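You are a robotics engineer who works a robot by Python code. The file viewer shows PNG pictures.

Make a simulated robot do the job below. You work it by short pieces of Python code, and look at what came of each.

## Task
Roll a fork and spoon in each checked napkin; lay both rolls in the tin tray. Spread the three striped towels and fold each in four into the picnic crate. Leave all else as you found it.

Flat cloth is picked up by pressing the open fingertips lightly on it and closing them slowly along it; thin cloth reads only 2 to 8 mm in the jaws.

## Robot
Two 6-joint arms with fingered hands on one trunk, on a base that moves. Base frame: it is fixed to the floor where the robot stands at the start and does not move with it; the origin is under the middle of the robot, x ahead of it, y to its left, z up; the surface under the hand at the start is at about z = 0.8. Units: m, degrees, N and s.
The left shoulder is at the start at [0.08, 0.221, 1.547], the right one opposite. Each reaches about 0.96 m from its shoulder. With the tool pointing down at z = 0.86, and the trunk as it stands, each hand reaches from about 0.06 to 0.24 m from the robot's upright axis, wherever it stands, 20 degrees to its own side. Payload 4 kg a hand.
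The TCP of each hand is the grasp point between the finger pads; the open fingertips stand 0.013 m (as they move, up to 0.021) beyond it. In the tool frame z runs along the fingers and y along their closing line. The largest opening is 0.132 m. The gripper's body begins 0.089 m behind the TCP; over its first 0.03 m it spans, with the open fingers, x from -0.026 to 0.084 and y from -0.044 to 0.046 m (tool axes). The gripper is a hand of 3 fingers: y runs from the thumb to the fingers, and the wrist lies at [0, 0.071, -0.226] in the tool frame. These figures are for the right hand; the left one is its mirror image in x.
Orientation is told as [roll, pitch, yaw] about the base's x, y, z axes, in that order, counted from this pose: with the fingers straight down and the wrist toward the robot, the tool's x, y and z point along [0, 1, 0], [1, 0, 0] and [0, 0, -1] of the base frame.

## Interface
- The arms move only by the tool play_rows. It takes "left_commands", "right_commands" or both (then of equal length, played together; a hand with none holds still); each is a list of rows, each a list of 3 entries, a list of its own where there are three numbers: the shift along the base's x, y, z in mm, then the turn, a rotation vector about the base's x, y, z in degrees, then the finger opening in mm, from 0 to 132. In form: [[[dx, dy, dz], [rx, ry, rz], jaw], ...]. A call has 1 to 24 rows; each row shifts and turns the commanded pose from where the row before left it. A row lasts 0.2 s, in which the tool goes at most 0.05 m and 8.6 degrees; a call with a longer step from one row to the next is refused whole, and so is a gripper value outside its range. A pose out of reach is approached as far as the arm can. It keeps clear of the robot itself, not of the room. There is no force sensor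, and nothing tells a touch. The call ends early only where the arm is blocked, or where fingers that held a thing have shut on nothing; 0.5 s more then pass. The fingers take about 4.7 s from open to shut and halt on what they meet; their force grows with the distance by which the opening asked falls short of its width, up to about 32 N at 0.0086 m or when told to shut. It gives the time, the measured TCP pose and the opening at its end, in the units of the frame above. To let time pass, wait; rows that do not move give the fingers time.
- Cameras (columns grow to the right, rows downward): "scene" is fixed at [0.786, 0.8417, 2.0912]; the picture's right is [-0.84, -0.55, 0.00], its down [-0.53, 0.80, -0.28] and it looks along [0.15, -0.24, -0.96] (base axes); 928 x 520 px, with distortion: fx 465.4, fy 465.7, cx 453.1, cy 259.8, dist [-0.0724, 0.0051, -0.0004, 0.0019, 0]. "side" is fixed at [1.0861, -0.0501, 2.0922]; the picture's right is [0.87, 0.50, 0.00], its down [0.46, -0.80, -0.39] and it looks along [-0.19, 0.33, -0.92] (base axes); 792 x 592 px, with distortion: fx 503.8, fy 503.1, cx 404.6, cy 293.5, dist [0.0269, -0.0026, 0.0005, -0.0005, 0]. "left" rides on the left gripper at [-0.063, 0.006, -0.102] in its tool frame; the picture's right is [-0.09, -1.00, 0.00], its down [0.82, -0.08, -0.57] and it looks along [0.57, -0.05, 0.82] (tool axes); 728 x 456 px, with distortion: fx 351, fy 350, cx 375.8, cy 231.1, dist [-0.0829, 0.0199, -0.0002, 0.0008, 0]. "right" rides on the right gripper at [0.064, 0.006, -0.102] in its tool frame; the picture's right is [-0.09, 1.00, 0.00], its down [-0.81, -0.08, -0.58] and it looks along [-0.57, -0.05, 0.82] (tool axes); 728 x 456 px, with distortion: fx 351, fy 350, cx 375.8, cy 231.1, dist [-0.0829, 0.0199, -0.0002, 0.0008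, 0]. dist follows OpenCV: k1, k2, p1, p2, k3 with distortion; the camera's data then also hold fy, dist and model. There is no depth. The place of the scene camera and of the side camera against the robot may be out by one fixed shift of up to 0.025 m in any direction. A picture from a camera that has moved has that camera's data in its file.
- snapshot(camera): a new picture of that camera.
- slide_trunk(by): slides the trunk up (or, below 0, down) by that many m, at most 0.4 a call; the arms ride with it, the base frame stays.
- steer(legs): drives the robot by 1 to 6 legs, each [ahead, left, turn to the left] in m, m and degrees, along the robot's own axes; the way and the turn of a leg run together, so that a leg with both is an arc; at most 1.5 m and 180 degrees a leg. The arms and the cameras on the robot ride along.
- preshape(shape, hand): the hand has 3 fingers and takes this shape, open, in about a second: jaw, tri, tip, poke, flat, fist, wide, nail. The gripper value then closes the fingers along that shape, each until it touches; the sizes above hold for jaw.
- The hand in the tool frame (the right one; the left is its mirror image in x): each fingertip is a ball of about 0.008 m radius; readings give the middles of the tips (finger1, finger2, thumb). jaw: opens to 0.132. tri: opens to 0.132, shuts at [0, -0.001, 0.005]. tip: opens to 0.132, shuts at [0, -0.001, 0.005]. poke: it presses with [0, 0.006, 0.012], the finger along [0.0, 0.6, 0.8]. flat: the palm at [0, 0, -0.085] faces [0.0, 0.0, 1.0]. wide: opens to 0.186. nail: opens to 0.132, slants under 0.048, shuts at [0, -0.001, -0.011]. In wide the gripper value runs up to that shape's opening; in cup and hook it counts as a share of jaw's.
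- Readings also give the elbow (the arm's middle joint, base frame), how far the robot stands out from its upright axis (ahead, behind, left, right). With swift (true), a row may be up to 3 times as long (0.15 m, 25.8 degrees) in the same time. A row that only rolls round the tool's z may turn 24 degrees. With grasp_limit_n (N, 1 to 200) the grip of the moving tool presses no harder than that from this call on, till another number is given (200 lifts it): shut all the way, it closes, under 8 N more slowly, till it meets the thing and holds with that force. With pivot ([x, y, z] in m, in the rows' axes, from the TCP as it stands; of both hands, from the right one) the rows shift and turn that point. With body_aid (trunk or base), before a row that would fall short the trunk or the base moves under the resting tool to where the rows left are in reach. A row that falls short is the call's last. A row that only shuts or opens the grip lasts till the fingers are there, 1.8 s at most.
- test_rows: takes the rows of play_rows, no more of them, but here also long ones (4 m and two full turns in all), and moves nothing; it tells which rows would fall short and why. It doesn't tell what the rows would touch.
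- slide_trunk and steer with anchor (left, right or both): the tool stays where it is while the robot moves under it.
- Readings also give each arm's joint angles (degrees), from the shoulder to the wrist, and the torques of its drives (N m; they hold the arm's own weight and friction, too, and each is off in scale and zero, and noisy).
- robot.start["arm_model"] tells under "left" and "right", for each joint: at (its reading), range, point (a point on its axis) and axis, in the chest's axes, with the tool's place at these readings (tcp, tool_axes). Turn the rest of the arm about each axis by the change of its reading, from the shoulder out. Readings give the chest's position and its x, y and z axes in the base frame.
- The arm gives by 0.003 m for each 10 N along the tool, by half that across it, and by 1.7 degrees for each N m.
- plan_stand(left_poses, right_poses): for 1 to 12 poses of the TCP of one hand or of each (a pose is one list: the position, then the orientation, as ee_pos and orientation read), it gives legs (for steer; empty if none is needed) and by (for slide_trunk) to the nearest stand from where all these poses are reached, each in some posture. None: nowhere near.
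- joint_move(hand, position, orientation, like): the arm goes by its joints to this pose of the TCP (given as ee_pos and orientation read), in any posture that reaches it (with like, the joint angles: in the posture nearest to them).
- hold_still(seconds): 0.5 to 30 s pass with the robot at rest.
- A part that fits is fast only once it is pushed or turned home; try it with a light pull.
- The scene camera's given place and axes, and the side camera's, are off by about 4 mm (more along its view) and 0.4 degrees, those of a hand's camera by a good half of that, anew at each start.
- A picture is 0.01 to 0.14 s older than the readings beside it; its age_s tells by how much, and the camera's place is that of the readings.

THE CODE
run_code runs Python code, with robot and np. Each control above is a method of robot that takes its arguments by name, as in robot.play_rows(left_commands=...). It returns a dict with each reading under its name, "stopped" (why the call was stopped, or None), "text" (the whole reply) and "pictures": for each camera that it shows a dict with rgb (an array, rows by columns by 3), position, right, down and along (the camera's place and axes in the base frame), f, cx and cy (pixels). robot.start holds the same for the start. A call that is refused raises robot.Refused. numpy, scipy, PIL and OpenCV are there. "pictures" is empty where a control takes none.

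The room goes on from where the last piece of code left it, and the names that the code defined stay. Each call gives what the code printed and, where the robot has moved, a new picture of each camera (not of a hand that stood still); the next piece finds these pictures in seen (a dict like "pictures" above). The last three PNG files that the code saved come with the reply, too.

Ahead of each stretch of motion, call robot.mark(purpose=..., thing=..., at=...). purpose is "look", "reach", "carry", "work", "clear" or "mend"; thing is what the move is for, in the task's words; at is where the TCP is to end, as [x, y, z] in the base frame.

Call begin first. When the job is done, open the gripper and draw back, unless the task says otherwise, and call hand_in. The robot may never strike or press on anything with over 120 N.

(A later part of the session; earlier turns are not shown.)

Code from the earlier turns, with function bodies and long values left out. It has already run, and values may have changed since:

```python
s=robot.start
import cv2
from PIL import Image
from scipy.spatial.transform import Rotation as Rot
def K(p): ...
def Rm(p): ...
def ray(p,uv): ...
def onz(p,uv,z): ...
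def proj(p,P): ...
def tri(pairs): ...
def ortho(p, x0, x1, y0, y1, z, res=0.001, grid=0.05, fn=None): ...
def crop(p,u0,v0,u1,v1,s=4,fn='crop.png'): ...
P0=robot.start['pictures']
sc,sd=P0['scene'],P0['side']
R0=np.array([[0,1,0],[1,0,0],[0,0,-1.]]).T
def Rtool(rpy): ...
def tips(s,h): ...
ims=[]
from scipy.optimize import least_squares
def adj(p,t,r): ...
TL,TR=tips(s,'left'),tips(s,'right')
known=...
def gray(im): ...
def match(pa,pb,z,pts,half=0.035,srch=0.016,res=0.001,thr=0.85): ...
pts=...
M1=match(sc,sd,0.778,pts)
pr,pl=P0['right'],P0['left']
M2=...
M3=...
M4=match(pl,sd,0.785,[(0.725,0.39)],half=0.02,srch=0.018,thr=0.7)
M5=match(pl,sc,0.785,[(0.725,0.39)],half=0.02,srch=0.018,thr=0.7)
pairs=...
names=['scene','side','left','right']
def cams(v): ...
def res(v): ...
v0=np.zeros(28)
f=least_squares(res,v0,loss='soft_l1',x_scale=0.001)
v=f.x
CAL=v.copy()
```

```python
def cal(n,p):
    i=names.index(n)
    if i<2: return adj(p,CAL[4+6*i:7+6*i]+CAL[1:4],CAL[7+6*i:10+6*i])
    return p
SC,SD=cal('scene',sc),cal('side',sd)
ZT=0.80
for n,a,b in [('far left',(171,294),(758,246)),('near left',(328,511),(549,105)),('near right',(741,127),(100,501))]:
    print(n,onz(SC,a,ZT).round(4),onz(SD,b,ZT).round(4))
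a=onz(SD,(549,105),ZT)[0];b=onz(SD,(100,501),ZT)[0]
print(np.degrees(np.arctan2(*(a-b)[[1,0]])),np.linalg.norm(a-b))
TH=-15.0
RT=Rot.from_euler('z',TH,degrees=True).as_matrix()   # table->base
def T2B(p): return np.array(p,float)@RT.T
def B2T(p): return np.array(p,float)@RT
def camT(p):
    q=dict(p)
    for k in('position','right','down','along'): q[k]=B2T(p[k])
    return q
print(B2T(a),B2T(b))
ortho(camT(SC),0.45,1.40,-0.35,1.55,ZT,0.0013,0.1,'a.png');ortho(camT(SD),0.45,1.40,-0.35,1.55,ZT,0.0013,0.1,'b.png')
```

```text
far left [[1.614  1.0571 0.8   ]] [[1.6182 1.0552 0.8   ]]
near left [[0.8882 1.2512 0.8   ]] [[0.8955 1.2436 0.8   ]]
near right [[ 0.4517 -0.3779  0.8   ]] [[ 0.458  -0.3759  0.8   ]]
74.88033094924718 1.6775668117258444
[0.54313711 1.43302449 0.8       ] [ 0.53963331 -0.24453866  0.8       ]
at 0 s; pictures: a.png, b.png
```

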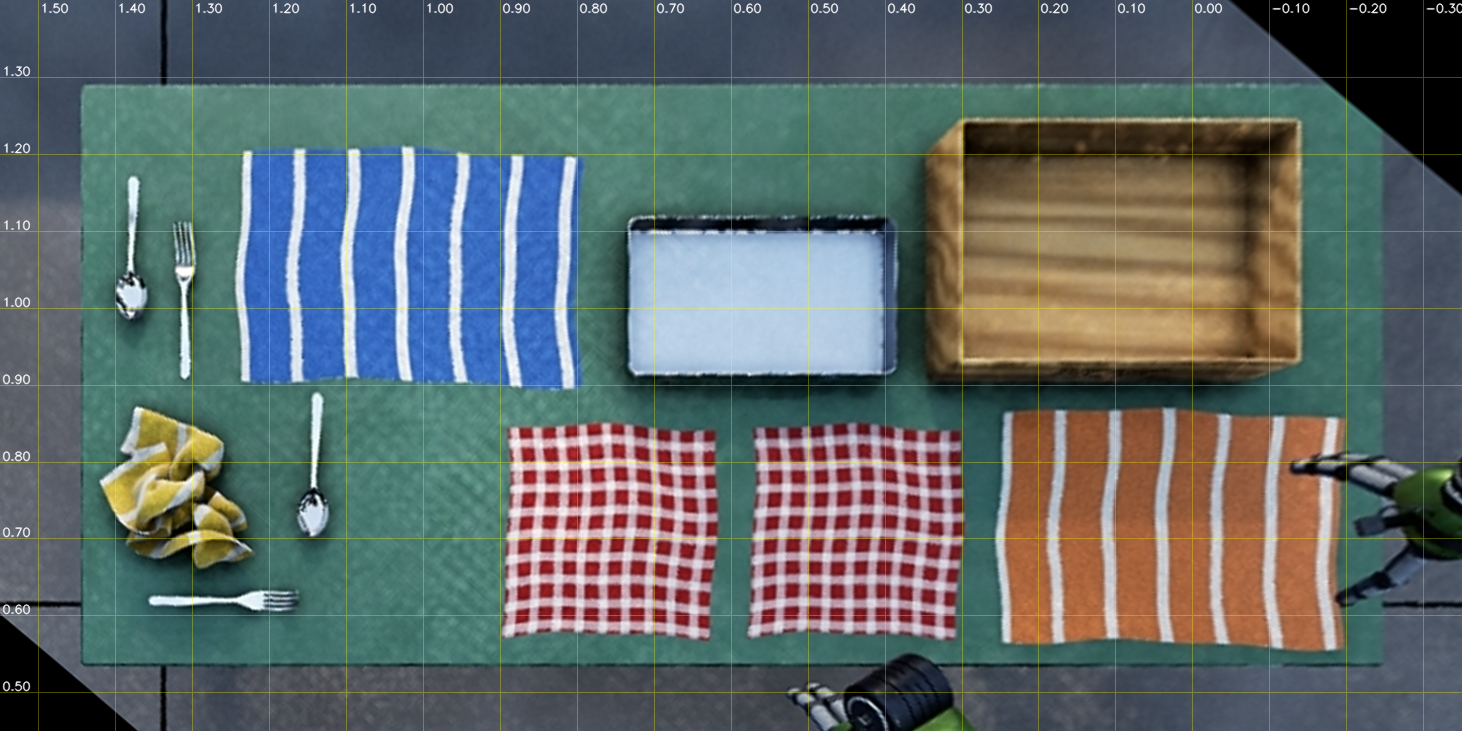

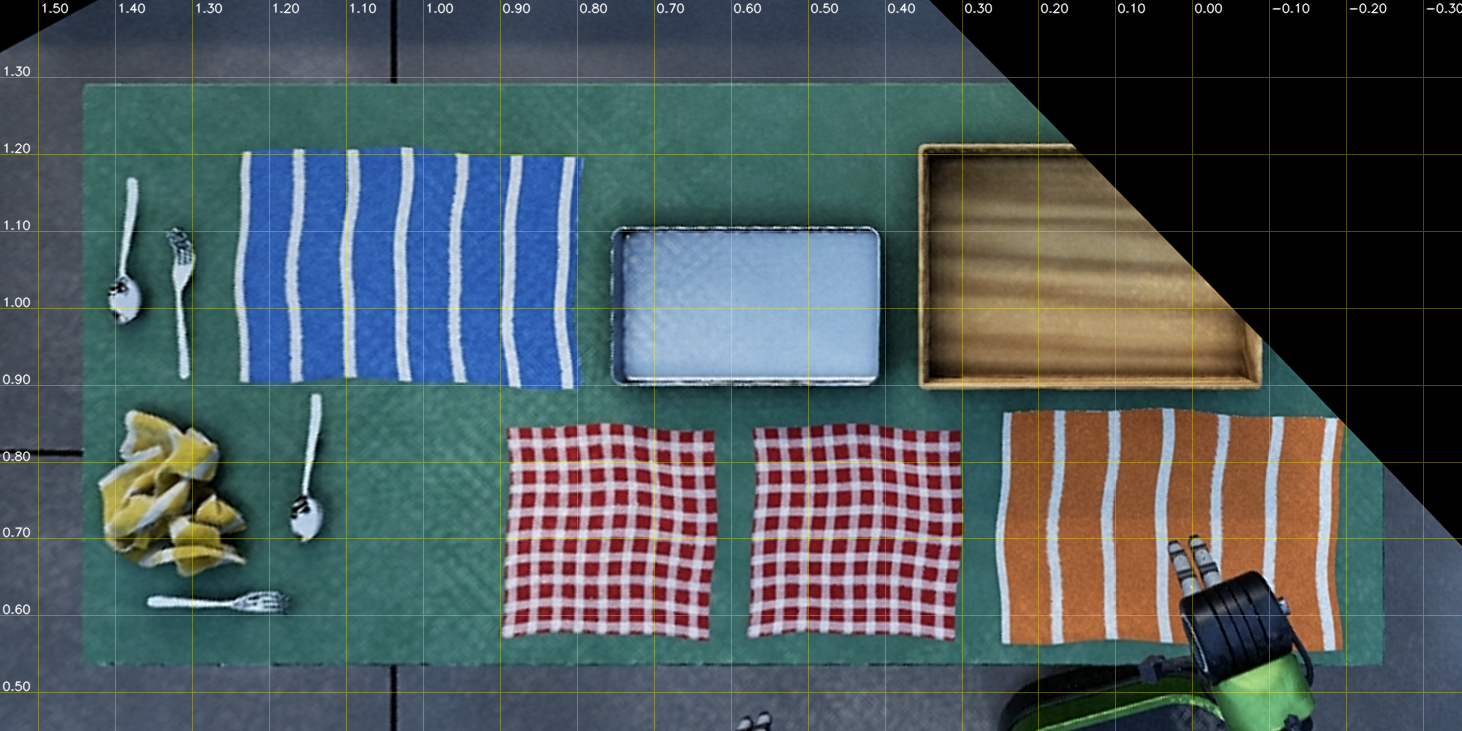

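```python
AM=s['arm_model']
IDX=[0,1,3,4,5,6]
def rodr(a,t):
    Kx=np.array([[0,-a[2],a[1]],[a[2],0,-a[0]],[-a[1],a[0],0]]);return np.eye(3)+np.sin(t)*Kx+(1-np.cos(t))*Kx@Kx
MD={}
for h in AM:
    m=AM[h];ax=np.array(m['axis'])[IDX];ax/=np.linalg.norm(ax,axis=1)[:,None]
    MD[h]=dict(at=np.array(m['at'])[IDX],rg=np.array(m['range'])[IDX],pt=np.array(m['point'])[IDX],ax=ax,tcp=np.array(m['tcp']),R=Rot.from_matrix(np.array(m['tool_axes']).T).as_matrix())
def fk(h,q,full=False):
    m=MD[h];R=np.eye(3);t=np.zeros(3);A=[];Pp=[]
    for i in range(6):
        A.append(R@m['ax'][i]);Pp.append(R@m['pt'][i]+t)
        Ri=rodr(m['ax'][i],np.radians(q[i]-m['at'][i]));ti=m['pt'][i]-Ri@m['pt'][i]
        t=R@ti+t;R=R@Ri
    p=R@m['tcp']+t;Rt=R@m['R']
    return (p,Rt,np.array(A),np.array(Pp)) if full else (p,Rt)
def rv(R): return Rot.from_matrix(R).as_rotvec()
def ik(h,p,R,q0,it=60,lim=True):
    q=np.array(q0,float);m=MD[h]
    for k in range(it):
        pp,RR,A,Pp=fk(h,q,True)
        e=np.r_[p-pp,0.3*rv(R@RR.T)]
        if np.linalg.norm(e)<1e-4: break
        J=np.vstack([np.cross(A,pp-Pp).T,0.3*A.T])
        dq=np.degrees(J.T@np.linalg.solve(J@J.T+1e-4*np.eye(6),e))
        mx=np.abs(dq).max()
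        if mx>20: dq*=20/mx
        q+=dq
        if lim: q=np.clip(q,m['rg'][:,0],m['rg'][:,1])
    return q,np.linalg.norm(e)
def ikall(h,p,R):
    out=[]
    for q0 in ([0,30,60,0,-60,0],[0,30,60,0,60,0],[0,30,60,90,-60,90],[0,30,60,-90,-60,-90],[0,30,60,90,-60,-90],[0,30,60,-90,-60,90],[0,30,60,90,60,90],[0,30,60,-90,60,-90],[0,30,60,90,60,-90],[0,30,60,-90,60,90]):
        q,e=ik(h,p,R,q0)
        if e<1e-3 and not any(np.abs(q-o).max()<2 for o in out): out.append(q)
    return out
for h in MD:
    p,R,A,Pp=fk(h,[0,0,0,0,0,0],True);print(h,p.round(3),R.round(2).tolist());print(Pp.round(3));print(A.round(2))
for dz in(-0.74,-0.55,-0.4):
  for x in (0.35,0.5,0.65):
    print('dz',dz,'x',x)
    for yaw in (-180,-135,-90,-45,0,45,90,135):
        print('  ',yaw,[q.round().astype(int).tolist() for q in ikall('right',np.array([x,-0.15,dz]),Rtool([0,0,yaw]))])
```

```text
left [ 0.169  0.22  -0.934] [[-0.0, 0.76, 0.65], [1.0, -0.0, 0.0], [0.0, 0.65, -0.76]]
[[ 0.074  0.22   0.104]
 [ 0.074  0.22   0.001]
 [ 0.114  0.22  -0.374]
 [ 0.076  0.22  -0.484]
 [ 0.077  0.22  -0.716]
 [ 0.077  0.22  -0.786]]
[[-0. -0.  1.]
 [ 0. -1. -0.]
 [ 0. -1. -0.]
 [-0. -0.  1.]
 [ 0. -1. -0.]
 [-0. -0.  1.]]
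right [ 0.169 -0.221 -0.935] [[0.0, 0.76, 0.65], [1.0, -0.0, 0.0], [0.0, 0.65, -0.76]]
[[ 0.074 -0.222  0.104]
 [ 0.074 -0.222  0.   ]
 [ 0.114 -0.222 -0.375]
 [ 0.076 -0.222 -0.484]
 [ 0.077 -0.221 -0.717]
 [ 0.077 -0.221 -0.787]]
[[ 0.  0. -1.]
 [-0. -1. -0.]
 [-0. -1. -0.]
 [ 0.  0. -1.]
 [-0. -1. -0.]
 [ 0.  0. -1.]]
dz -0.74 x 0.35
   -180 [[-19, -20, 91, 158, 34, 34], [-19, -20, 91, -22, -34, -146]]
   -135 [[-5, -19, 90, 36, -44, 120], [-5, -19, 90, -144, 44, -60]]
   -90 [[0, -12, 84, 41, -76, 79], [0, -12, 84, -139, 76, -101]]
   -45 [[-4, -4, 77, 29, -100, 47], [-4, -4, 77, -151, 100, -133]]
   0 [[-12, 0, 72, 8, -112, 12]]
   45 [[-21, -1, 73, -16, -109, -25], [-21, -1, 73, 164, 109, 155]]
   90 [[-27, -7, 79, -35, -93, -58], [-27, -7, 79, 145, 93, 122]]
   135 [[-28, -15, 86, -42, -66, -91], [-29, -15, 86, 138, 66, 90]]
dz -0.74 x 0.5
   -180 [[-11, 1, 71, -13, -33, -160]]
   -135 [[-3, 4, 68, 37, -46, 118], [-3, 4, 68, -144, 46, -62]]
   -90 [[0, 13, 56, 42, -74, 76], [0, 13, 56, -138, 74, -104]]
   -45 [[-3, 24, 39, 28, -92, 41], [-3, 24, 39, -152, 92, -139]]
   0 [[-8, 34, 21, 5, -95, 7]]
   45 [[-14, 29, 31, -19, -95, -26], [-14, 29, 31, 161, 95, 154]]
   90 [[-19, 17, 50, -38, -84, -61], [-19, 17, 50, 142, 84, 119]]
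   135 [[-18, 7, 64, -42, -58, -98], [-18, 7, 64, 138, 58, 82]]
dz -0.74 x 0.65
   -180 []
   -135 []
   -90 []
   -45 []
   0 []
   45 []
   90 []
   135 []
dz -0.55 x 0.35
   -180 [[-19, -25, 127, -14, -64, -159]]
   -135 [[-6, -24, 126, 26, -71, 139], [-6, -24, 126, -154, 71, -41]]
   -90 [[0, -16, 120, 41, -101, 99], [0, -16, 120, -139, 101, -81]]
   -45 []
   0 []
   45 []
   90 []
   135 [[-28, -19, 122, -38, -90, -111], [-28, -19, 122, 142, 90, 69]]
dz -0.55 x 0.5
   -180 [[-11, -3, 107, -8, -66, -168]]
   -135 [[-3, -1, 105, 26, -74, 138], [-3, -1, 105, -154, 74, -42]]
   -90 [[0, 7, 96, 41, -100, 99], [0, 7, 96, -139, 100, -81]]
   -45 []
   0 []
   45 []
   90 [[-19, 10, 92, -41, -111, -84], [-19, 10, 92, 139, 111, 96]]
   135 [[-18, 2, 102, -35, -85, -120], [-18, 2, 102, 145, 85, 60]]
dz -0.55 x 0.65
   -180 [[-8, 20, 78, -6, -59, -171]]
   -135 [[-2, 23, 74, 28, -68, 134], [-2, 23, 74, -152, 68, -46]]
   -90 [[0, 32, 59, 40, -91, 91], [0, 32, 59, -140, 91, -89]]
   -45 [[-2, 45, 36, 30, -109, 50], [-2, 45, 36, -150, 109, -130]]
   0 []
   45 [[-11, 50, 26, -22, -110, -35], [-11, 50, 26, 158, 110, 145]]
   90 [[-14, 36, 53, -39, -98, -79], [-14, 36, 53, 141, 98, 101]]
   135 [[-13, 25, 70, -34, -75, -119], [-13, 25, 70, 146, 75, 61]]
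dz -0.4 x 0.35
   -180 [[-19, -16, 147, -12, -93, -166]]
   -135 [[-6, -14, 146, 24, -98, 151], [-6, -14, 146, -156, 98, -29]]
   -90 []
   -45 []
   0 []
   45 []
   90 []
   135 [[-28, -9, 141, -42, -112, -130], [-28, -9, 141, 138, 112, 50]]
dz -0.4 x 0.5
   -180 [[-11, 6, 124, -7, -91, -171]]
   -135 [[-3, 8, 122, 25, -97, 149], [-3, 8, 122, -155, 97, -31]]
   -90 []
   -45 []
   0 []
   45 []
   90 []
   135 [[-18, 10, 119, -36, -105, -134], [-18, 10, 119, 144, 105, 46]]
dz -0.4 x 0.65
   -180 []
   -135 [[-2, 28, 92, 26, -88, 144], [-2, 28, 92, -154, 88, -36]]
   -90 [[0, 35, 79, 43, -109, 106], [0, 35, 79, -137, 109, -74]]
   -45 []
   0 []
   45 []
   90 []
   135 [[-13, 30, 88, -33, -94, -132], [-13, 30, 88, 147, 94, 48]]
at 0 s; pictures: none, as the robot has not moved
```

```python
SCT,SDT=camT(SC),camT(SD)
print('foot',onz(camT(pl),[(257,258),(232,288),(197,281),(205,390),(236,300)],0.03).round(3))
print('base top corners',onz(SDT,[(160,278),(240,325),(185,412),(82,370)],0.28).round(3))
print('base top corners',onz(SCT,[(672,282),(655,345),(742,397),(772,380)],0.28).round(3))
print('estop',tri([(SCT,(682,333)),(SDT,(213,331))]))
print('col foot',tri([(SCT,(733,355)),(SDT,(166,305))]))
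for n,a,b in [('crate',(471,80),(487,520)),('crate',(537,141),(391,424)),('crate',(630,67),(252,568)),
  ('tray',(396,185),(555,369)),('tray',(441,231),(498,318)),('tray',(523,162),(410,408)),('tray',(480,121),(467,467))]:
    X,e=tri([(SCT,a),(SDT,b)]);print(n,X.round(4),np.round(e,4))
def c1(p): return (190+p[0]/5-.5,290+p[1]/5-.5)
def c2(p): return (500+p[0]/5-.5,110+p[1]/5-.5)
for n,a,b in [('sp1 end',(727,197),(400,578)),('sp1 neck',(858,372),(236,432)),('sp1 tip',(918,468),(160,370)),
 ('f1 end',(716,864),(268,106)),('f1 neck',(884,712),(155,203)),('f1 tip',(997,606),(76,274)),
 ('f2 end',(456,378),(600,424)),('f2 neck',(332,213),(765,528)),('f2 tip',(246,106),(895,603)),
 ('sp2 end',(101,100),(1047,617)),('sp2 neck',(212,267),(866,474)),('sp2 tip',(268,358),(780,410)),
 ('y c1',(407,508),(610,312)),('y c2',(442,710),(525,186)),('y c3',(838,592),(203,270)),('y c4',(508,532),(505,303)),('y top',(620,525),(415,295))]:
    X,e=tri([(SCT,c1(a)),(SDT,c2(b))]);print(n,X.round(4),np.round(e,4))
a=ortho(SCT,0.56,1.2,1.08,1.45,0.806,0.0006,0.05);b=ortho(SDT,0.56,1.2,1.08,1.45,0.806,0.0006,0.05)
Image.fromarray(np.hstack([a,b])).save('a.png')
```

```text
foot [[0.577 1.36  0.03 ]
 [0.645 1.546 0.03 ]
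 [0.78  1.559 0.03 ]
 [0.698 2.359 0.03 ]
 [0.622 1.608 0.03 ]]
base top corners [[-0.202  0.159  0.28 ]
 [ 0.173  0.255  0.28 ]
 [ 0.292 -0.08   0.28 ]
 [-0.094 -0.248  0.28 ]]
base top corners [[ 0.276  0.051  0.28 ]
 [ 0.155  0.294  0.28 ]
 [-0.212  0.189  0.28 ]
 [-0.255  0.048  0.28 ]]
estop (array([0.10787748, 0.16834602, 0.25776474]), [0.0006059152995189558, 0.0006059152995190046])
col foot (array([-0.07049676,  0.11033921,  0.31566485]), [0.001786866439624232, 0.0017868664396244224])
crate [1.201  0.3469 0.8787] [0.0008 0.0008]
crate [0.9104 0.345  0.879 ] [0.0016 0.0016]
crate [ 0.9083 -0.0667  0.8805] [0.0018 0.0018]
tray [1.1014 0.737  0.8268] [0.0014 0.0014]
tray [0.9056 0.7362 0.8313] [0.006 0.006]
tray [0.9061 0.4055 0.8332] [0.0042 0.0042]
tray [1.098  0.4028 0.8288] [0.0029 0.0029]
sp1 end [0.8879 1.1366 0.804 ] [0.0009 0.0009]
sp1 neck [0.7616 1.1391 0.8193] [0.0005 0.0005]
sp1 tip [0.7013 1.1464 0.8139] [0.0016 0.0016]
f1 end [0.6187 1.3553 0.8042] [0.0009 0.0009]
f1 neck [0.6189 1.2397 0.813 ] [0.0005 0.0005]
f1 tip [0.6204 1.1605 0.8185] [0.0002 0.0002]
f2 end [0.9086 1.3105 0.7987] [0.0002 0.0002]
f2 neck [1.0213 1.3061 0.8143] [0.0015 0.0015]
f2 tip [1.101  1.308  0.8219] [0.0001 0.0001]
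sp2 end [1.1681 1.3744 0.8048] [0.0004 0.0004]
sp2 neck [1.0414 1.3747 0.8171] [0.0003 0.0003]
sp2 tip [0.9806 1.3795 0.8149] [0.0005 0.0005]
y c1 [0.8671 1.3685 0.8131] [0.0003 0.0003]
y c2 [0.7729 1.418  0.8045] [0.0001 0.0001]
y c3 [0.6775 1.2163 0.8223] [0.0032 0.0032]
y c4 [0.8195 1.3332 0.8114] [0.0022 0.0022]
y top [0.7802 1.282  0.8314] [0.0007 0.0007]
at 0 s; pictures: a.png
```

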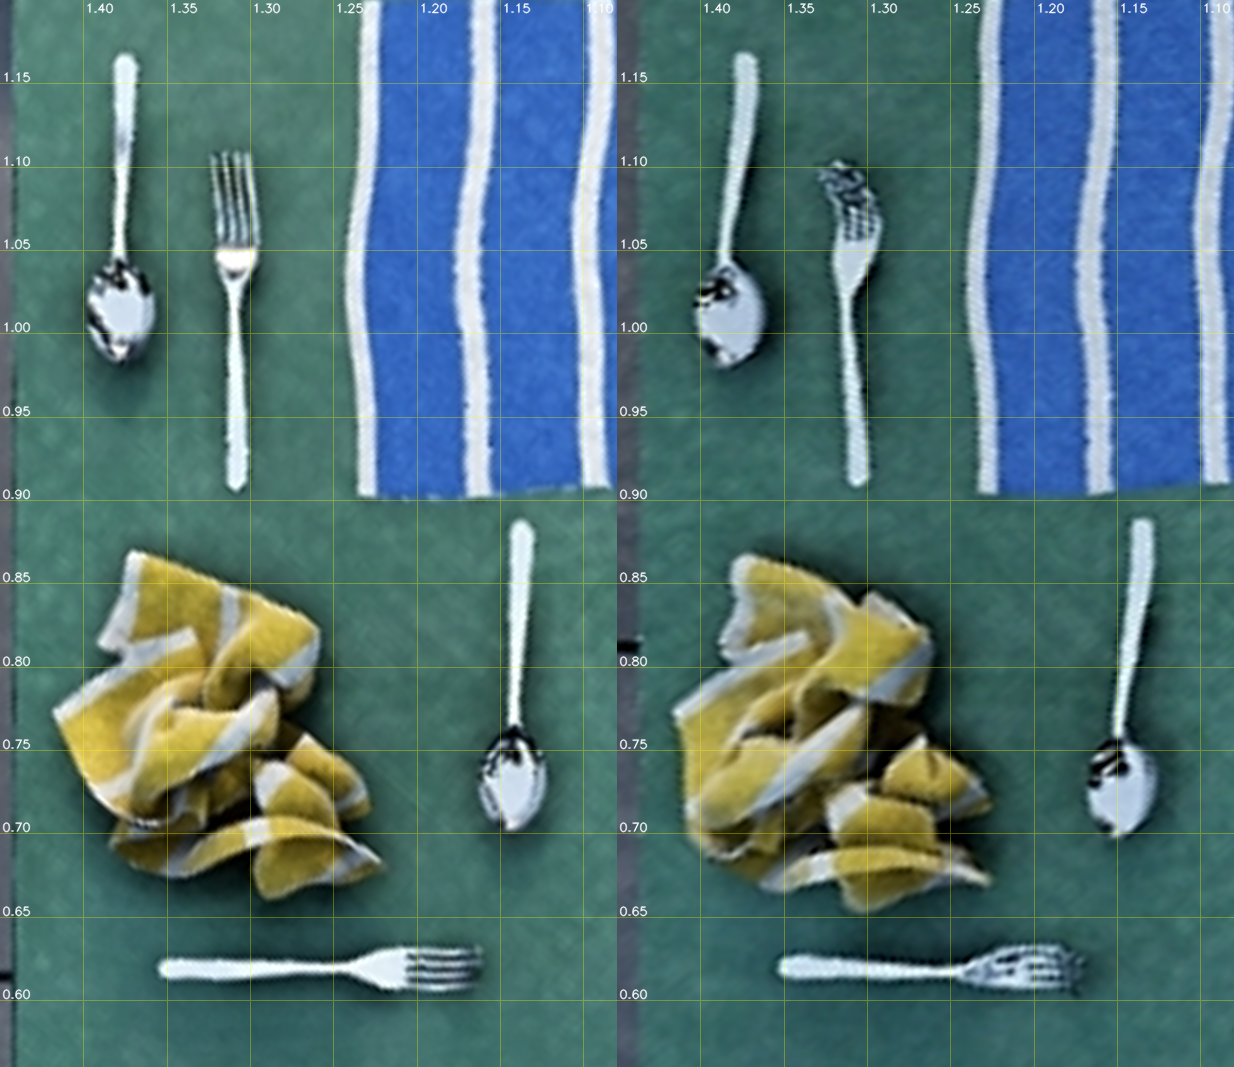

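```python
from scipy.interpolate import PchipInterpolator
S=robot.start
LOG=[]
def Rw(yaw,pitch=0,roll=0):   # table-frame tool rotation; pitch<0: fingers point ahead
    return Rot.from_euler('zyx',[yaw,pitch,roll],degrees=True).as_matrix()@R0
def poseT(h,s=None):
    s=s or S
    return B2T(s[h+'_ee_pos']),RT.T@Rtool(s[h+'_orientation'])
YAW={'left':15.,'right':15.}
def ang(h,R):
    a=Rot.from_matrix(R@R0.T).as_euler('zyx',degrees=True)
    a[0]+=360*np.round((YAW[h]-a[0])/360);return a
CMD={}
def sync(h,jaw=None):
    p,R=poseT(h);a=ang(h,R);YAW[h]=a[0]
    CMD[h]=np.r_[p,a,jaw if jaw is not None else CMD[h][6]]
sync('left',132);sync('right',132)
def base():
    x,y,t=S['robot x, y, heading'];p=B2T([x,y,0]);return np.array([p[0],p[1],t-TH])
def chestT():
    return B2T(S['chest position']),RT.T@np.array(S['chest axes']).T
def qnow(h): return np.array(S[h+'_joint angles'])[IDX]
def W(x=None,y=None,z=None,yaw=None,pitch=None,roll=None,jaw=None,n=None): return dict(v=[x,y,z,yaw,pitch,roll,jaw],n=n)
def plan(L=None,R=None,v=0.035,w=7.0,ease=0.25,start=None):
    hs={h:ws for h,ws in(('left',L),('right',R)) if ws is not None}
    pts={}
    for h,ws in hs.items():
        P=[(start or CMD)[h].copy()]
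        for k in ws: P.append(np.array([a if a is not None else b for a,b in zip(k['v'],P[-1])],float))
        pts[h]=np.array(P)
    ns=len(next(iter(hs.values())));dur=[]
    for i in range(ns):
        c=0.5
        for h,P in pts.items():
            d=np.linalg.norm(P[i+1,:3]-P[i,:3]);a=np.degrees(np.linalg.norm(rv(Rw(*P[i+1,3:6])@Rw(*P[i,3:6]).T)))
            a=max(a,abs(P[i+1,3]-P[i,3]))
            c=max(c,d/v,a/w,hs[h][i]['n'] or 0)
        dur.append(c)
    t=np.r_[0,np.cumsum(dur)];N=max(1,int(np.ceil(t[-1]/(1-ease/2)-1e-6)))
    while True:
        uu=(np.arange(N)+.5)/N
        vel=np.minimum(1,np.minimum(uu,1-uu)/max(ease/2,1e-6)) if ease>0 else np.ones(N)
        tt=np.r_[0,np.cumsum(vel)];tt*=t[-1]/tt[-1]
        tr={h:PchipInterpolator(t,P,axis=0)(tt) for h,P in pts.items()}
        ok=True
        for h,T in tr.items():
            if np.linalg.norm(np.diff(T[:,:3],axis=0),axis=1).max()>0.049: ok=False
            if max(np.degrees(np.linalg.norm(rv(Rw(*T[i+1,3:6])@Rw(*T[i,3:6]).T))) for i in range(N))>8.45: ok=False
        if ok: return tr
        N+=1
def check(tr,chest=None,q0=None,verbose=True):
    cp,cR=chest or chestT();good=True;Q={}
    for h,T in tr.items():
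        q=qnow(h) if q0 is None else q0[h];qs=[];worst=0
        for k in T:
            q,e=ik(h,cR.T@(k[:3]-cp),cR.T@Rw(*k[3:6]),q);qs.append(q);worst=max(worst,e)
        qs=np.array(qs);Q[h]=qs
        mg=np.minimum(qs-MD[h]['rg'][:,0],MD[h]['rg'][:,1]-qs).min(0)
        if verbose: print(h,len(T)-1,'rows err %.4f'%worst,'margin',mg.round().tolist(),'maxstep',np.abs(np.diff(qs,axis=0)).max().round(),'end',qs[-1].round().tolist())
        if worst>0.003: good=False
    if len(Q)==2 and verbose:
        def chain(h,q):
            p,R,A,Pp=fk(h,q,True);c=p+R@np.array([0.07*(1 if h=='right' else -1),0,-0.10])
            k=[Pp[2],Pp[4],Pp[5],p-R[:,2]*0.1,p];o=[np.linspace(k[i],k[i+1],8) for i in range(4)]
            return np.vstack(o+[c[None]])
        print('arm gap (axes) %.3f'%min(np.linalg.norm(chain('left',a)[:,None]-chain('right',b)[None],axis=2).min() for a,b in zip(Q['left'],Q['right'])))
    return good,Q
def rows(T):
    out=[]
    for a,b in zip(T[:-1],T[1:]):
        out.append([(T2B(b[:3]-a[:3])*1000).round(2).tolist(),np.degrees(T2B(rv(Rw(*b[3:6])@Rw(*a[3:6]).T))).round(3).tolist(),float(np.clip(round(b[6],1),0,132))])
    return out
def upd(r):
    global S
    S={**S,**{k:v for k,v in r.items() if k!='pictures'}};LOG.append({k:v for k,v in r.items() if k not in('pictures','text')})
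    if r['stopped']: print('STOPPED:',r['stopped'])
    return r
def rep(*hs):
    for h in hs or('left','right'):
        p,R=poseT(h);print(h,'T',p.round(4).tolist(),ang(h,R).round(1).tolist(),'err mm',((p-CMD[h][:3])*1000).round(1).tolist(),'grip',S[h+'_grip_width'],'tips',S[h+'_fingertips'],'q',qnow(h).round().tolist(),'tau',S[h+'_joint torques'])
    print('base',base().round(4).tolist(),'chest z',S['chest position'][2],'t',S['time'])
def play(tr,force=False,quiet=False,**kw):
    good,_=check(tr,verbose=not quiet)
    if not good and not force: raise RuntimeError('own IK check failed')
    rw={h:rows(T) for h,T in tr.items()};N=len(next(iter(rw.values())));nc=int(np.ceil(N/24));ed=np.linspace(0,N,nc+1).round().astype(int)
    for a,b in zip(ed[:-1],ed[1:]):
        r=upd(robot.play_rows(**{h+'_commands':x[a:b] for h,x in rw.items()},**kw))
        for h in tr: CMD[h]=tr[h][b].copy();YAW[h]=CMD[h][3]
        if r['stopped']:
            print(r['text'][:600])
            for h in tr: sync(h)
            raise RuntimeError('stopped')
    return r
def go(L=None,R=None,v=0.035,w=7.0,ease=0.25,force=False,quiet=False,**kw): return play(plan(L,R,v,w,ease),force,quiet,**kw)
def test(tr):
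    rw={h+'_commands':rows(T)[:24] for h,T in tr.items()};print(robot.test_rows(**rw)['text'][:900])
def mark(purpose,thing,p): robot.mark(purpose=purpose,thing=thing,at=T2B(p).round(3).tolist())
def leg(b0,b1):
    th=np.radians(b1[2]-b0[2]);d=Rot.from_euler('z',-b0[2],degrees=True).as_matrix()[:2,:2]@(np.array(b1[:2])-b0[:2])
    V=np.eye(2) if abs(th)<1e-6 else np.array([[np.sin(th),-(1-np.cos(th))],[1-np.cos(th),np.sin(th)]])/th
    a=np.linalg.solve(V,d);return [round(float(a[0]),4),round(float(a[1]),4),round(float(np.degrees(th)),2)]
def drive(*bs,**kw):
    b=base();legs=[]
    for t in bs: legs.append(leg(b,np.array(t,float)));b=np.array(t,float)
    b0=base();r=upd(robot.steer(legs=legs,**kw))
    for h in CMD:
        if kw.get('anchor') not in(h,'both'): YAW[h]+=base()[2]-b0[2]
        sync(h)
    return r
def trunk(by,**kw):
    r=upd(robot.slide_trunk(by=by,**kw))
    for h in CMD: sync(h)
    return r
def fakechest(x,y,hd,z): return np.array([x,y,z])+Rot.from_euler('z',hd,degrees=True).apply([0.006,0,0]),Rot.from_euler('z',hd,degrees=True).as_matrix()
def snap(n): 
    r=robot.snapshot(camera=n);return camT(cal(n,r['pictures'][n]))
def cam(n): return camT(cal(n,seen[n]))
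def rob2T(x,y):
    b=base();return b[:2]+Rot.from_euler('z',b[2],degrees=True).as_matrix()[:2,:2]@np.array([x,y])
print(CMD,base())
l=rob2T(0.56,0.44);r_=rob2T(0.407,0.119)
tr=plan([W(l[0],l[1],1.05,15-100,0,0,40)],[W(r_[0],r_[1],1.03,15+90,0,0,40)])
_,Q=check(tr);test(tr)
ch=fakechest(0.38,1.02,0,1.42)
st={'left':np.array([0.94,1.46,0.923,-100,0,0,40]),'right':np.array([0.787,1.139,0.903,90,0,0,40])}
q0={h:Q[h][-1] for h in Q}
tr2=plan([W(),W(),W(0.999,1.307,0.90,-90),W(z=0.815)],[W(z=0.815),W(z=0.9),W(0.9,0.93,0.92,175),W()],start=st);check(tr2,ch,q0)
```

```text
{'left': array([  0.4327549 ,   0.52426925,   0.8963    ,  15.10065075,
         0.1409923 ,  -0.2451961 , 132.        ]), 'right': array([ 6.81972307e-01,  2.96165819e-02,  1.02530000e+00,  1.50000218e+01,
        9.65925793e-02, -2.58819290e-02,  1.32000000e+02])} [-7.81533934e-04  1.75761336e-03  1.49000000e+01]
left 17 rows err 0.0001 margin [89.0, 84.0, 27.0, 124.0, 3.0, 49.0] maxstep 7.0 end [18.0, 19.0, 90.0, -35.0, -88.0, -123.0]
right 17 rows err 0.8635 margin [55.0, 58.0, 10.0, 0.0, 0.0, 12.0] maxstep 220.0 end [-52.0, 24.0, 80.0, 148.0, 115.0, 126.0]
arm gap (axes) 0.127
right hand would fall short: row 2, 3, 4, 5, 6, 7, 8, 9, 10, 11, 12, 13, 14, 15, 16 (row 2: joint 5 at its end (1 is at the shoulder); short by 0.019 m and 4.0 degrees; no clear posture reaches the last pose from here; it does with the base -0.212 m ahead and 0.212 to the left; it does with the tool turned by [21.0, -21.0, 0.0] degrees about the base axes; with body_aid the robot looks for a place from which the rows are in reach)
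left fingertips at the last pose, as now bent (base frame): [[0.534, 0.369, 1.046], [0.558, 0.365, 1.046], [0.572, 0.513, 1.047]]
right fingertips at the last pose, as now bent (base frame): [[0.391, 0.193, 1.027], [0.415, 0.193, 1.027], [0.403, 0.044, 1.028]]
left 28 rows err 0.0001 margin [89.0, 84.0, 57.0, 123.0, 16.0, 49.0] maxstep 5.0 end [-0.0, 26.0, 60.0, -40.0, -87.0, -87.0]
right 28 rows err 0.1157 margin [55.0, 70.0, 38.0, 1.0, 0.0, 37.0] maxstep 9.0 end [-21.0, 4.0, 109.0, 163.0, 76.0, 24.0]
arm gap (axes) 0.126
at 0 s; pictures: scene, side
```

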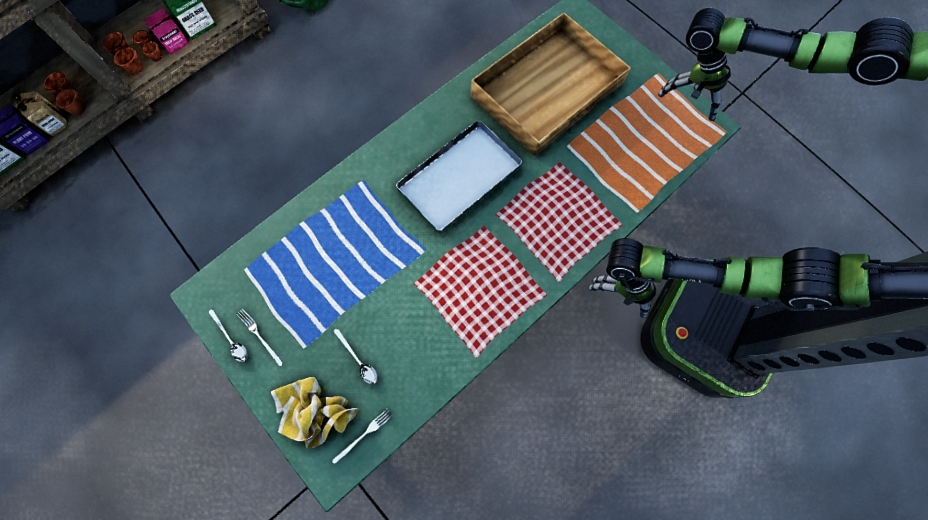

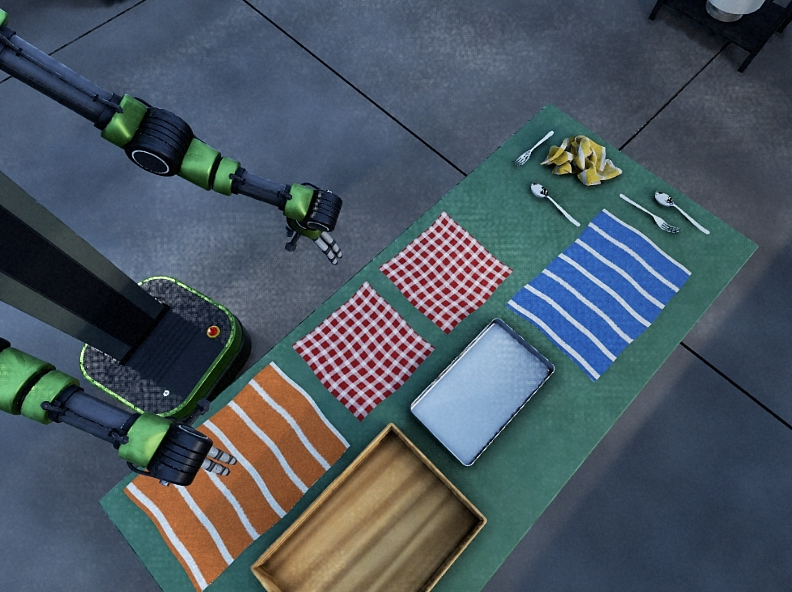

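```python
l=rob2T(0.55,0.45);r_=rob2T(0.40,0.10);rm=rob2T(0.56,-0.04)
lm=(l+CMD['left'][:2])/2
tr=plan([W(lm[0],lm[1],0.96,15-50,0,0,86),W(l[0],l[1],1.01,15-100,0,0,36)],[W(rm[0],rm[1],1.01,15+55,-14,8,86),W(r_[0],r_[1],0.99,15+102,-8,6,36)])
_,Q=check(tr);test(tr)
ch=fakechest(0.38,1.02,0,1.46)
st={'left':np.array([0.93,1.47,0.923,-100,0,0,40]),'right':np.array([0.78,1.12,0.903,102,-6,8,40])}
q0={h:Q[h][-1] for h in Q}
tr2=plan([W(),W(),W(0.999,1.307,0.90,-90),W(z=0.815)],[W(0.787,1.139,0.815,90,0,0),W(0.79,1.12,0.88,105),W(0.87,0.93,0.92,178),W()],start=st);check(tr2,ch,q0);
```

```text
left 18 rows err 0.0001 margin [88.0, 83.0, 27.0, 124.0, 4.0, 51.0] maxstep 7.0 end [19.0, 17.0, 86.0, -34.0, -82.0, -121.0]
right 18 rows err 0.0645 margin [53.0, 66.0, 14.0, 126.0, 0.0, 116.0] maxstep 18.0 end [-54.0, 13.0, 88.0, -38.0, -115.0, -56.0]
arm gap (axes) 0.150
right hand would fall short: row 2, 3, 4, 5, 6, 7, 8, 9, 10, 11, 12, 13, 14, 15, 16, 17 (row 2: joint 5 at its end (1 is at the shoulder); short by 0.009 m and 4.0 degrees; no clear posture reaches the last pose from here; it does with the base 0.0 m ahead and 0.1 to the left; it does with the tool turned by [14.0, 3.0, 3.0] degrees about the base axes; with body_aid the robot looks for a place from which the rows are in reach)
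left fingertips at the last pose, as now bent (base frame): [[0.524, 0.379, 1.007], [0.548, 0.375, 1.007], [0.562, 0.524, 1.008]]
right fingertips at the last pose, as now bent (base frame): [[0.37, 0.171, 0.987], [0.393, 0.175, 0.991], [0.412, 0.027, 0.985]]
left 23 rows err 0.0001 margin [88.0, 82.0, 47.0, 123.0, 21.0, 51.0] maxstep 7.0 end [-0.0, 28.0, 49.0, -41.0, -81.0, -82.0]
right 23 rows err 0.0074 margin [55.0, 64.0, 39.0, 123.0, 0.0, 16.0] maxstep 13.0 end [-22.0, -2.0, 108.0, -16.0, -70.0, -156.0]
arm gap (axes) 0.150
at 0 s; pictures: scene, side
```

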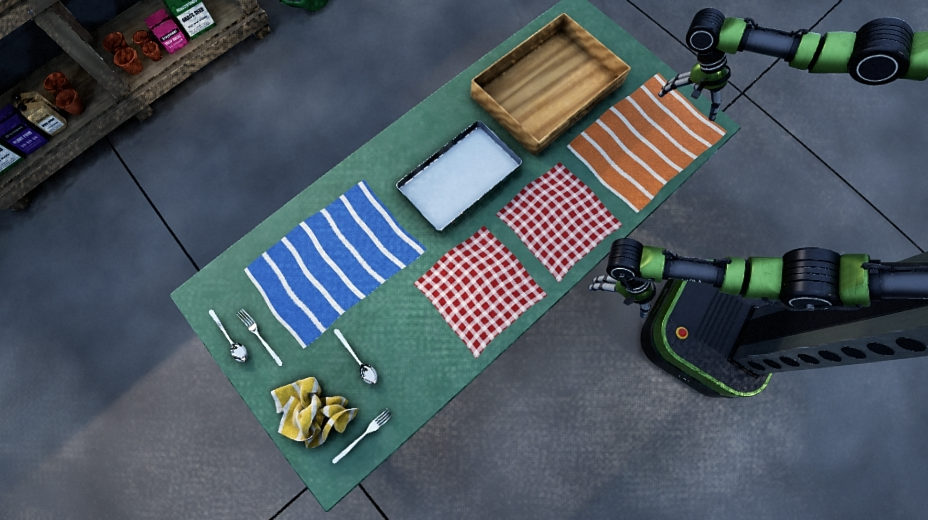

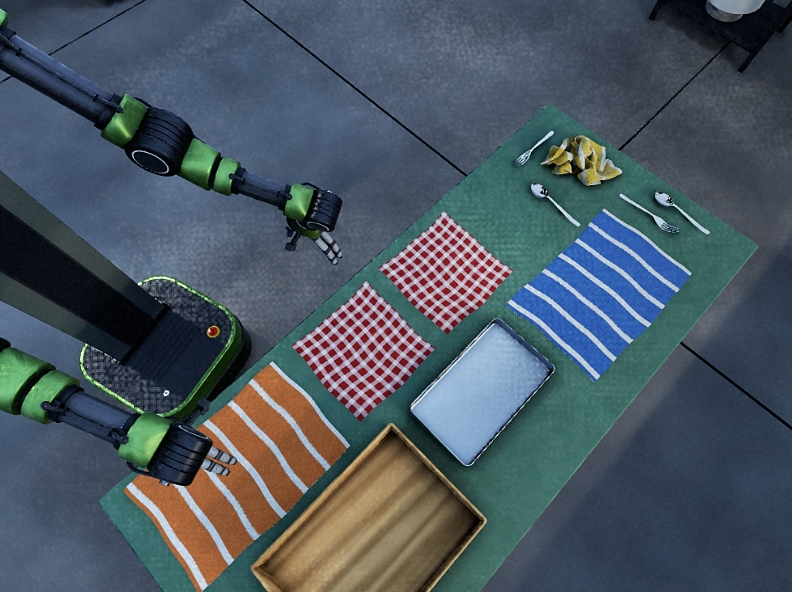

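```python
l=rob2T(0.599,0.307);r_=rob2T(0.52,-0.52);rm=rob2T(0.66,-0.27)
lm=(l+CMD['left'][:2])/2
tr=plan([W(lm[0],lm[1],0.965,15-50,0,0,86),W(l[0],l[1],1.067,15-90,0,0,36)],[W(rm[0],rm[1],1.045,15+55,-6,0,86),W(r_[0],r_[1],1.125,15+115,0,0,45)])
_,Q=check(tr);test(tr)
ch=fakechest(0.40,1.0,0,1.38)
st={'left':np.array([0.999,1.307,0.90,-90,0,0,36]),'right':np.array([0.92,0.48,0.958,115,0,0,45])}
q0={h:Q[h][-1] for h in Q}
tr2=plan([W(z=0.815),W(z=0.88),W(0.77,0.76,0.88,-180),W(z=0.815),W(z=0.88),W(1.066,1.375,0.88,-90),W(z=0.815)],[W()]*7,start=st);check(tr2,ch,q0);
```

```text
left 19 rows err 0.0001 margin [89.0, 84.0, 27.0, 123.0, 4.0, 68.0] maxstep 6.0 end [2.0, 23.0, 85.0, -41.0, -103.0, -104.0]
right 19 rows err 0.0222 margin [77.0, 65.0, 12.0, 122.0, 0.0, 22.0] maxstep 11.0 end [30.0, 19.0, 102.0, -22.0, -87.0, -150.0]
arm gap (axes) 0.437
right hand would fall short: row 4, 5, 6, 7, 8, 9, 10, 11, 12, 13, 14, 15, 16, 17, 18, 19 (row 4: joint 5 at its end (1 is at the shoulder); short by 0.014 m and 7.0 degrees; another posture of the arm reaches the last pose; with body_aid the robot looks for a place from which the rows are in reach)
left fingertips at the last pose, as now bent (base frame): [[0.585, 0.233, 1.064], [0.609, 0.233, 1.064], [0.597, 0.382, 1.065]]
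right fingertips at the last pose, as now bent (base frame): [[0.473, -0.458, 1.122], [0.495, -0.448, 1.122], [0.547, -0.588, 1.123]]
left 57 rows err 0.0001 margin [42.0, 74.0, 44.0, 123.0, 12.0, 52.0] maxstep 7.0 end [8.0, 36.0, 50.0, -40.0, -82.0, -94.0]
right 57 rows err 0.0000 margin [77.0, 85.0, 45.0, 142.0, 28.0, 22.0] maxstep 0.0 end [30.0, 19.0, 102.0, -22.0, -87.0, -150.0]
arm gap (axes) 0.093
at 0 s; pictures: scene, side
```

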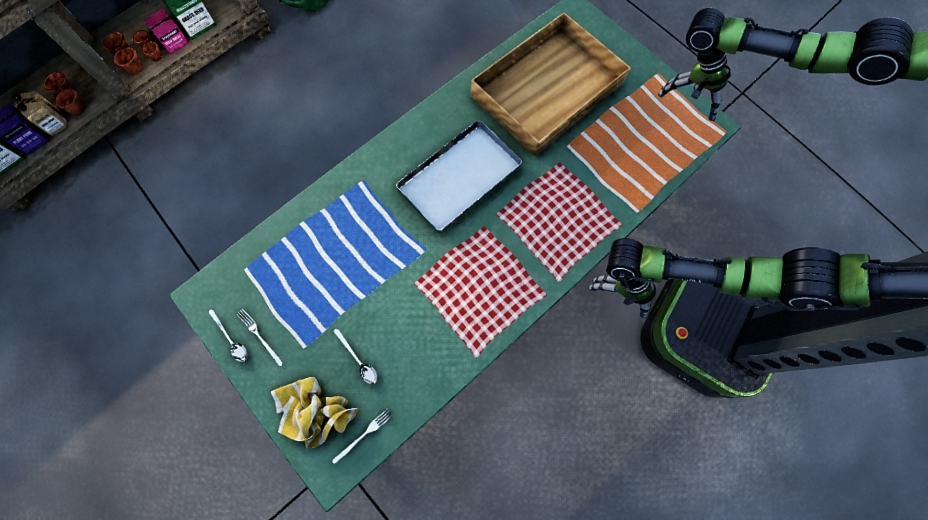

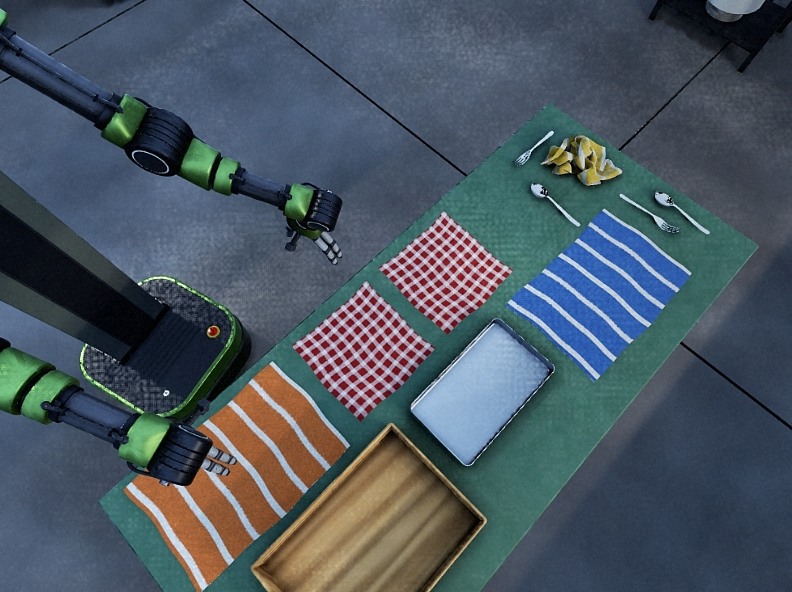

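```python
r_=rob2T(0.38,-0.66);rm=rob2T(0.65,-0.33)
tr=plan([W(lm[0],lm[1],0.965,15-50,0,0,86),W(l[0],l[1],1.067,15-90,0,0,36)],[W(rm[0],rm[1],1.03,15+42,-13,0,86),W(r_[0],r_[1],1.125,15+95,0,0,45)])
ok,Q=check(tr);t_=robot.test_rows(**{h+'_commands':rows(T) for h,T in tr.items()})['text'];print(t_[:500])
st={'left':np.array([0.999,1.307,0.90,-90,0,0,36]),'right':np.array([0.78,0.34,0.958,95,0,0,45])}
q0={h:Q[h][-1] for h in Q}
tr2=plan([W(z=0.815),W(z=0.88),W(0.77,0.76,0.88,-180),W(z=0.815)],[W()]*4,start=st);check(tr2,ch,q0);
if ok and 'fall short' not in t_:
    mark('reach','fork',[0.999,1.307,0.90])
    play(tr,quiet=True);rep()
    drive((0.40,1.0,0));rep()
    trunk(-0.167);rep()
```

```text
left 23 rows err 0.0001 margin [89.0, 84.0, 27.0, 123.0, 4.0, 68.0] maxstep 7.0 end [2.0, 23.0, 85.0, -41.0, -103.0, -104.0]
right 23 rows err 0.0336 margin [56.0, 64.0, 10.0, 125.0, 0.0, 20.0] maxstep 11.0 end [51.0, 19.0, 102.0, -21.0, -87.0, -152.0]
arm gap (axes) 0.437
right hand would fall short: row 2, 3, 4, 5, 6, 7, 8, 9, 10, 11, 12, 13, 14, 15, 16, 17, 18, 19, 20, 21, 22, 23 (row 2: joint 5 at its end (1 is at the shoulder); short by 0.007 m and 2.0 degrees; another posture of the arm reaches the last pose; with body_aid the robot looks for a place from which the rows are in reach)
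left fingertips at the last pose, as now bent (base frame): [[0.585, 0.233, 1.064], [0.609, 0.233, 1.064], [0.597, 0.382, 1.064]]
right fingertips at the last pose, as now bent 
left 29 rows err 0.0001 margin [42.0, 74.0, 44.0, 123.0, 12.0, 52.0] maxstep 7.0 end [-65.0, 20.0, 76.0, -36.0, -79.0, -114.0]
right 29 rows err 0.0000 margin [56.0, 85.0, 45.0, 143.0, 28.0, 20.0] maxstep 0.0 end [51.0, 19.0, 102.0, -21.0, -87.0, -152.0]
arm gap (axes) 0.159
at 0 s; pictures: scene, side
```

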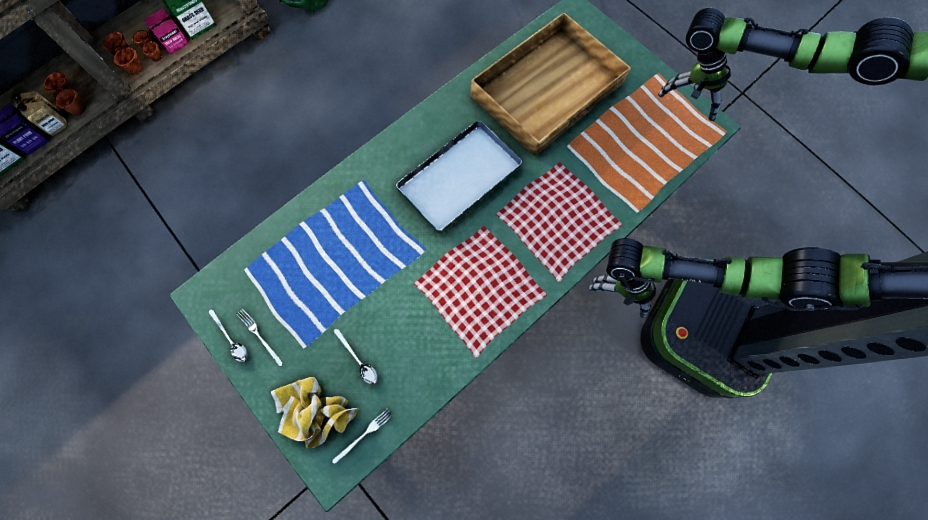

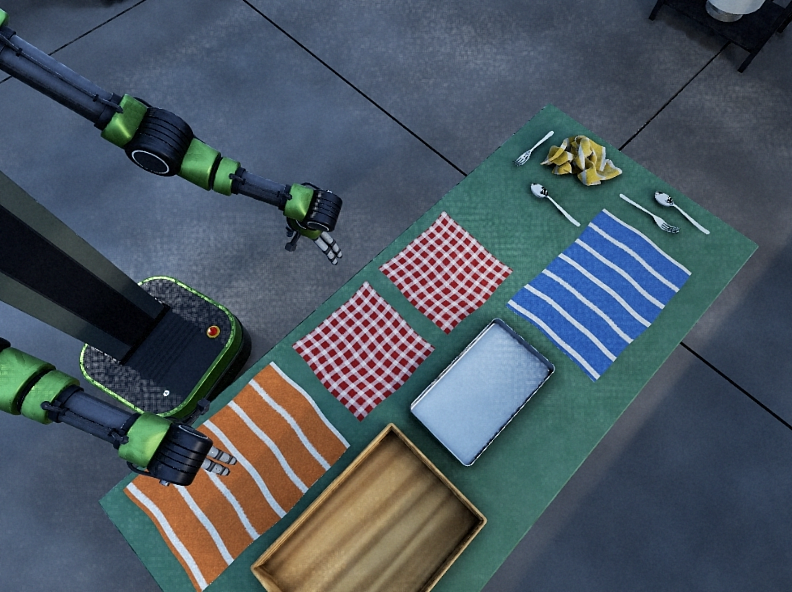

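```python
def jpath(h,end,N,chest=None,qguess=None,lift=0.0):
    cp,cR=chest or chestT();q0=qnow(h)
    qa,_=ik(h,cR.T@(CMD[h][:3]-cp),cR.T@Rw(*CMD[h][3:6]),q0,lim=False)
    qe,e=ik(h,cR.T@(np.array(end[:3])-cp),cR.T@Rw(*end[3:6]),qguess if qguess is not None else q0);assert e<1e-3,e
    uu=(np.arange(N)+.5)/N;vel=np.minimum(1,np.minimum(uu,1-uu)/0.125);tt=np.r_[0,np.cumsum(vel)];tt/=tt[-1]
    T=[];y=CMD[h][3]
    for u in tt:
        p,R=fk(h,qa+(qe-qa)*u);a=Rot.from_matrix(cR@R@R0.T).as_euler('zyx',degrees=True);a[0]+=360*np.round((y-a[0])/360);y=a[0]
        T.append(np.r_[cp+cR@p+[0,0,lift*np.sin(np.pi*u)],a,CMD[h][6]+(end[6]-CMD[h][6])*u])
    return np.array(T)
tr=plan([W(lm[0],lm[1],0.965,15-50,0,0,86),W(l[0],l[1],1.067,15-90,0,0,36)],None,v=0.012,w=5.0)
N=len(tr['left'])-1
tr['right']=jpath('right',[r_[0],r_[1],1.125,110,0,0,45],N,qguess=[51,19,102,-21,-87,-152])
print(N,tr['right'][::3].round(2))
ok,Q=check(tr);t_=robot.test_rows(**{h+'_commands':rows(T) for h,T in tr.items()})['text'];print(t_[:500])
mx=max(max(np.linalg.norm(k[0])/50,np.linalg.norm(k[1])/8.6) for k in rows(tr['right']));print(mx)
if ok and 'fall short' not in t_ and mx<1:
    mark('reach','fork',[0.999,1.307,0.90])
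    play(tr,quiet=True);rep()
    drive((0.40,1.0,0));rep()
    trunk(-0.167);rep()
```

```text
23 [[ 6.8000e-01  3.0000e-02  1.0300e+00  1.5000e+01 -1.4000e-01  6.0000e-02
   1.3200e+02]
 [ 7.1000e-01  0.0000e+00  1.0200e+00  2.1000e+01 -4.0600e+00  7.5200e+00
   1.2524e+02]
 [ 7.6000e-01 -6.0000e-02  1.0300e+00  3.5620e+01 -1.0130e+01  1.9130e+01
   1.1227e+02]
 [ 7.7000e-01 -1.4000e-01  1.0400e+00  5.2770e+01 -1.3260e+01  2.6580e+01
   9.9300e+01]
 [ 7.6000e-01 -2.4000e-01  1.0600e+00  7.0080e+01 -1.3400e+01  2.8730e+01
   8.6340e+01]
 [ 7.2000e-01 -3.4000e-01  1.0700e+00  8.5590e+01 -1.1300e+01  2.4970e+01
   7.3370e+01]
 [ 6.5000e-01 -4.3000e-01  1.0900e+00  9.8300e+01 -7.4300e+00  1.5830e+01
   6.0410e+01]
 [ 5.6000e-01 -5.2000e-01  1.1200e+00  1.0794e+02 -1.7500e+00  3.3800e+00
   4.8010e+01]]
left 23 rows err 0.0001 margin [89.0, 84.0, 27.0, 123.0, 4.0, 68.0] maxstep 5.0 end [2.0, 23.0, 85.0, -41.0, -103.0, -104.0]
right 23 rows err 0.0001 margin [56.0, 66.0, 14.0, 143.0, 1.0, 20.0] maxstep 8.0 end [51.0, 19.0, 102.0, -21.0, -87.0, -152.0]
arm gap (axes) 0.437
every row is in reach
left fingertips at the last pose, as now bent (base frame): [[0.585, 0.233, 1.064], [0.609, 0.233, 1.064], [0.597, 0.382, 1.065]]
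right fingertips at the last pose, as now bent (base frame): [[0.359, -0.587, 1.12], [0.383, -0.585, 1.12], [0.384, -0.734, 1.122]]
0.8754933009452442
left T [0.4972, 0.4512, 1.0685] [-75.0, 0.0, -0.0] err mm [-2.0, -1.3, 1.5] grip 0.0343 tips [[-0.0124, 0.0261, 0.0059], [0.0114, 0.0262, 0.0057], [-0.0001, -0.0261, 0.0041]] q [2.0, 23.0, 87.0, -41.0, -104.0, -104.0] tau [1.52, 14.46, -0.27, 6.57, -0.45, 0.19, 0.04]
right T [0.5359, -0.5389, 1.1255] [110.1, -0.1, -0.3] err mm [-0.2, -0.5, 0.5] grip 0.0456 tips [[0.0126, 0.0314, 0.0046], [-0.0123, 0.0304, 0.0047], [0.0009, -0.0313, 0.0041]] q [52.0, 19.0, 103.0, -21.0, -87.0, -152.0] tau [-0.36, 6.42, 0.71, 9.37, -0.16, 0.58, -0.39]
base [-0.0008, 0.0018, 14.9] chest z 1.5473 t 6.0
left T [1.0064, 1.3041, 1.0691] [-89.8, 0.0, -0.0] err mm [0.0, 0.0, 0.0] grip 0.0343 tips [[-0.0124, 0.0261, 0.0059], [0.0114, 0.0262, 0.0057], [-0.0001, -0.0261, 0.0041]] q [2.0, 23.0, 87.0, -41.0, -104.0, -104.0] tau [1.25, 15.93, 0.05, 5.52, -0.34, 0.3, 0.18]
right T [0.7914, 0.3363, 1.1251] [95.4, -0.0, -0.2] err mm [0.0, 0.0, 0.0] grip 0.0456 tips [[0.0126, 0.0314, 0.0046], [-0.0123, 0.0304, 0.0047], [0.0009, -0.0313, 0.0041]] q [52.0, 18.0, 103.0, -21.0, -87.0, -152.0] tau [-0.64, 7.26, 1.54, 8.57, -0.25, 0.59, -0.33]
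base [0.4122, 0.9987, 0.3] chest z 1.5473 t 11.7
left T [1.007, 1.3053, 0.9021] [-89.8, 0.0, -0.0] err mm [0.0, 0.0, 0.0] grip 0.0343 tips [[-0.0124, 0.0261, 0.0059], [0.0114, 0.0262, 0.0057], [-0.0001, -0.0261, 0.0041]] q [2.0, 23.0, 87.0, -41.0, -104.0, -104.0] tau [1.47, 15.54, -0.11, 6.15, -0.32, 0.15, 0.11]
right T [0.7926, 0.3374, 0.9593] [95.4, -0.0, -0.3] err mm [0.0, 0.0, 0.0] grip 0.0456 tips [[0.0126, 0.0314, 0.0046], [-0.0123, 0.0304, 0.0047], [0.0009, -0.0313, 0.0041]] q [52.0, 19.0, 103.0, -21.0, -87.0, -152.0] tau [-0.7, 7.35, 1.42, 8.41, -0.18, 0.41, -0.45]
base [0.4121, 0.9988, 0.3] chest z 1.3796 t 14.2
at 14 s; pictures: scene, right, left, side
```

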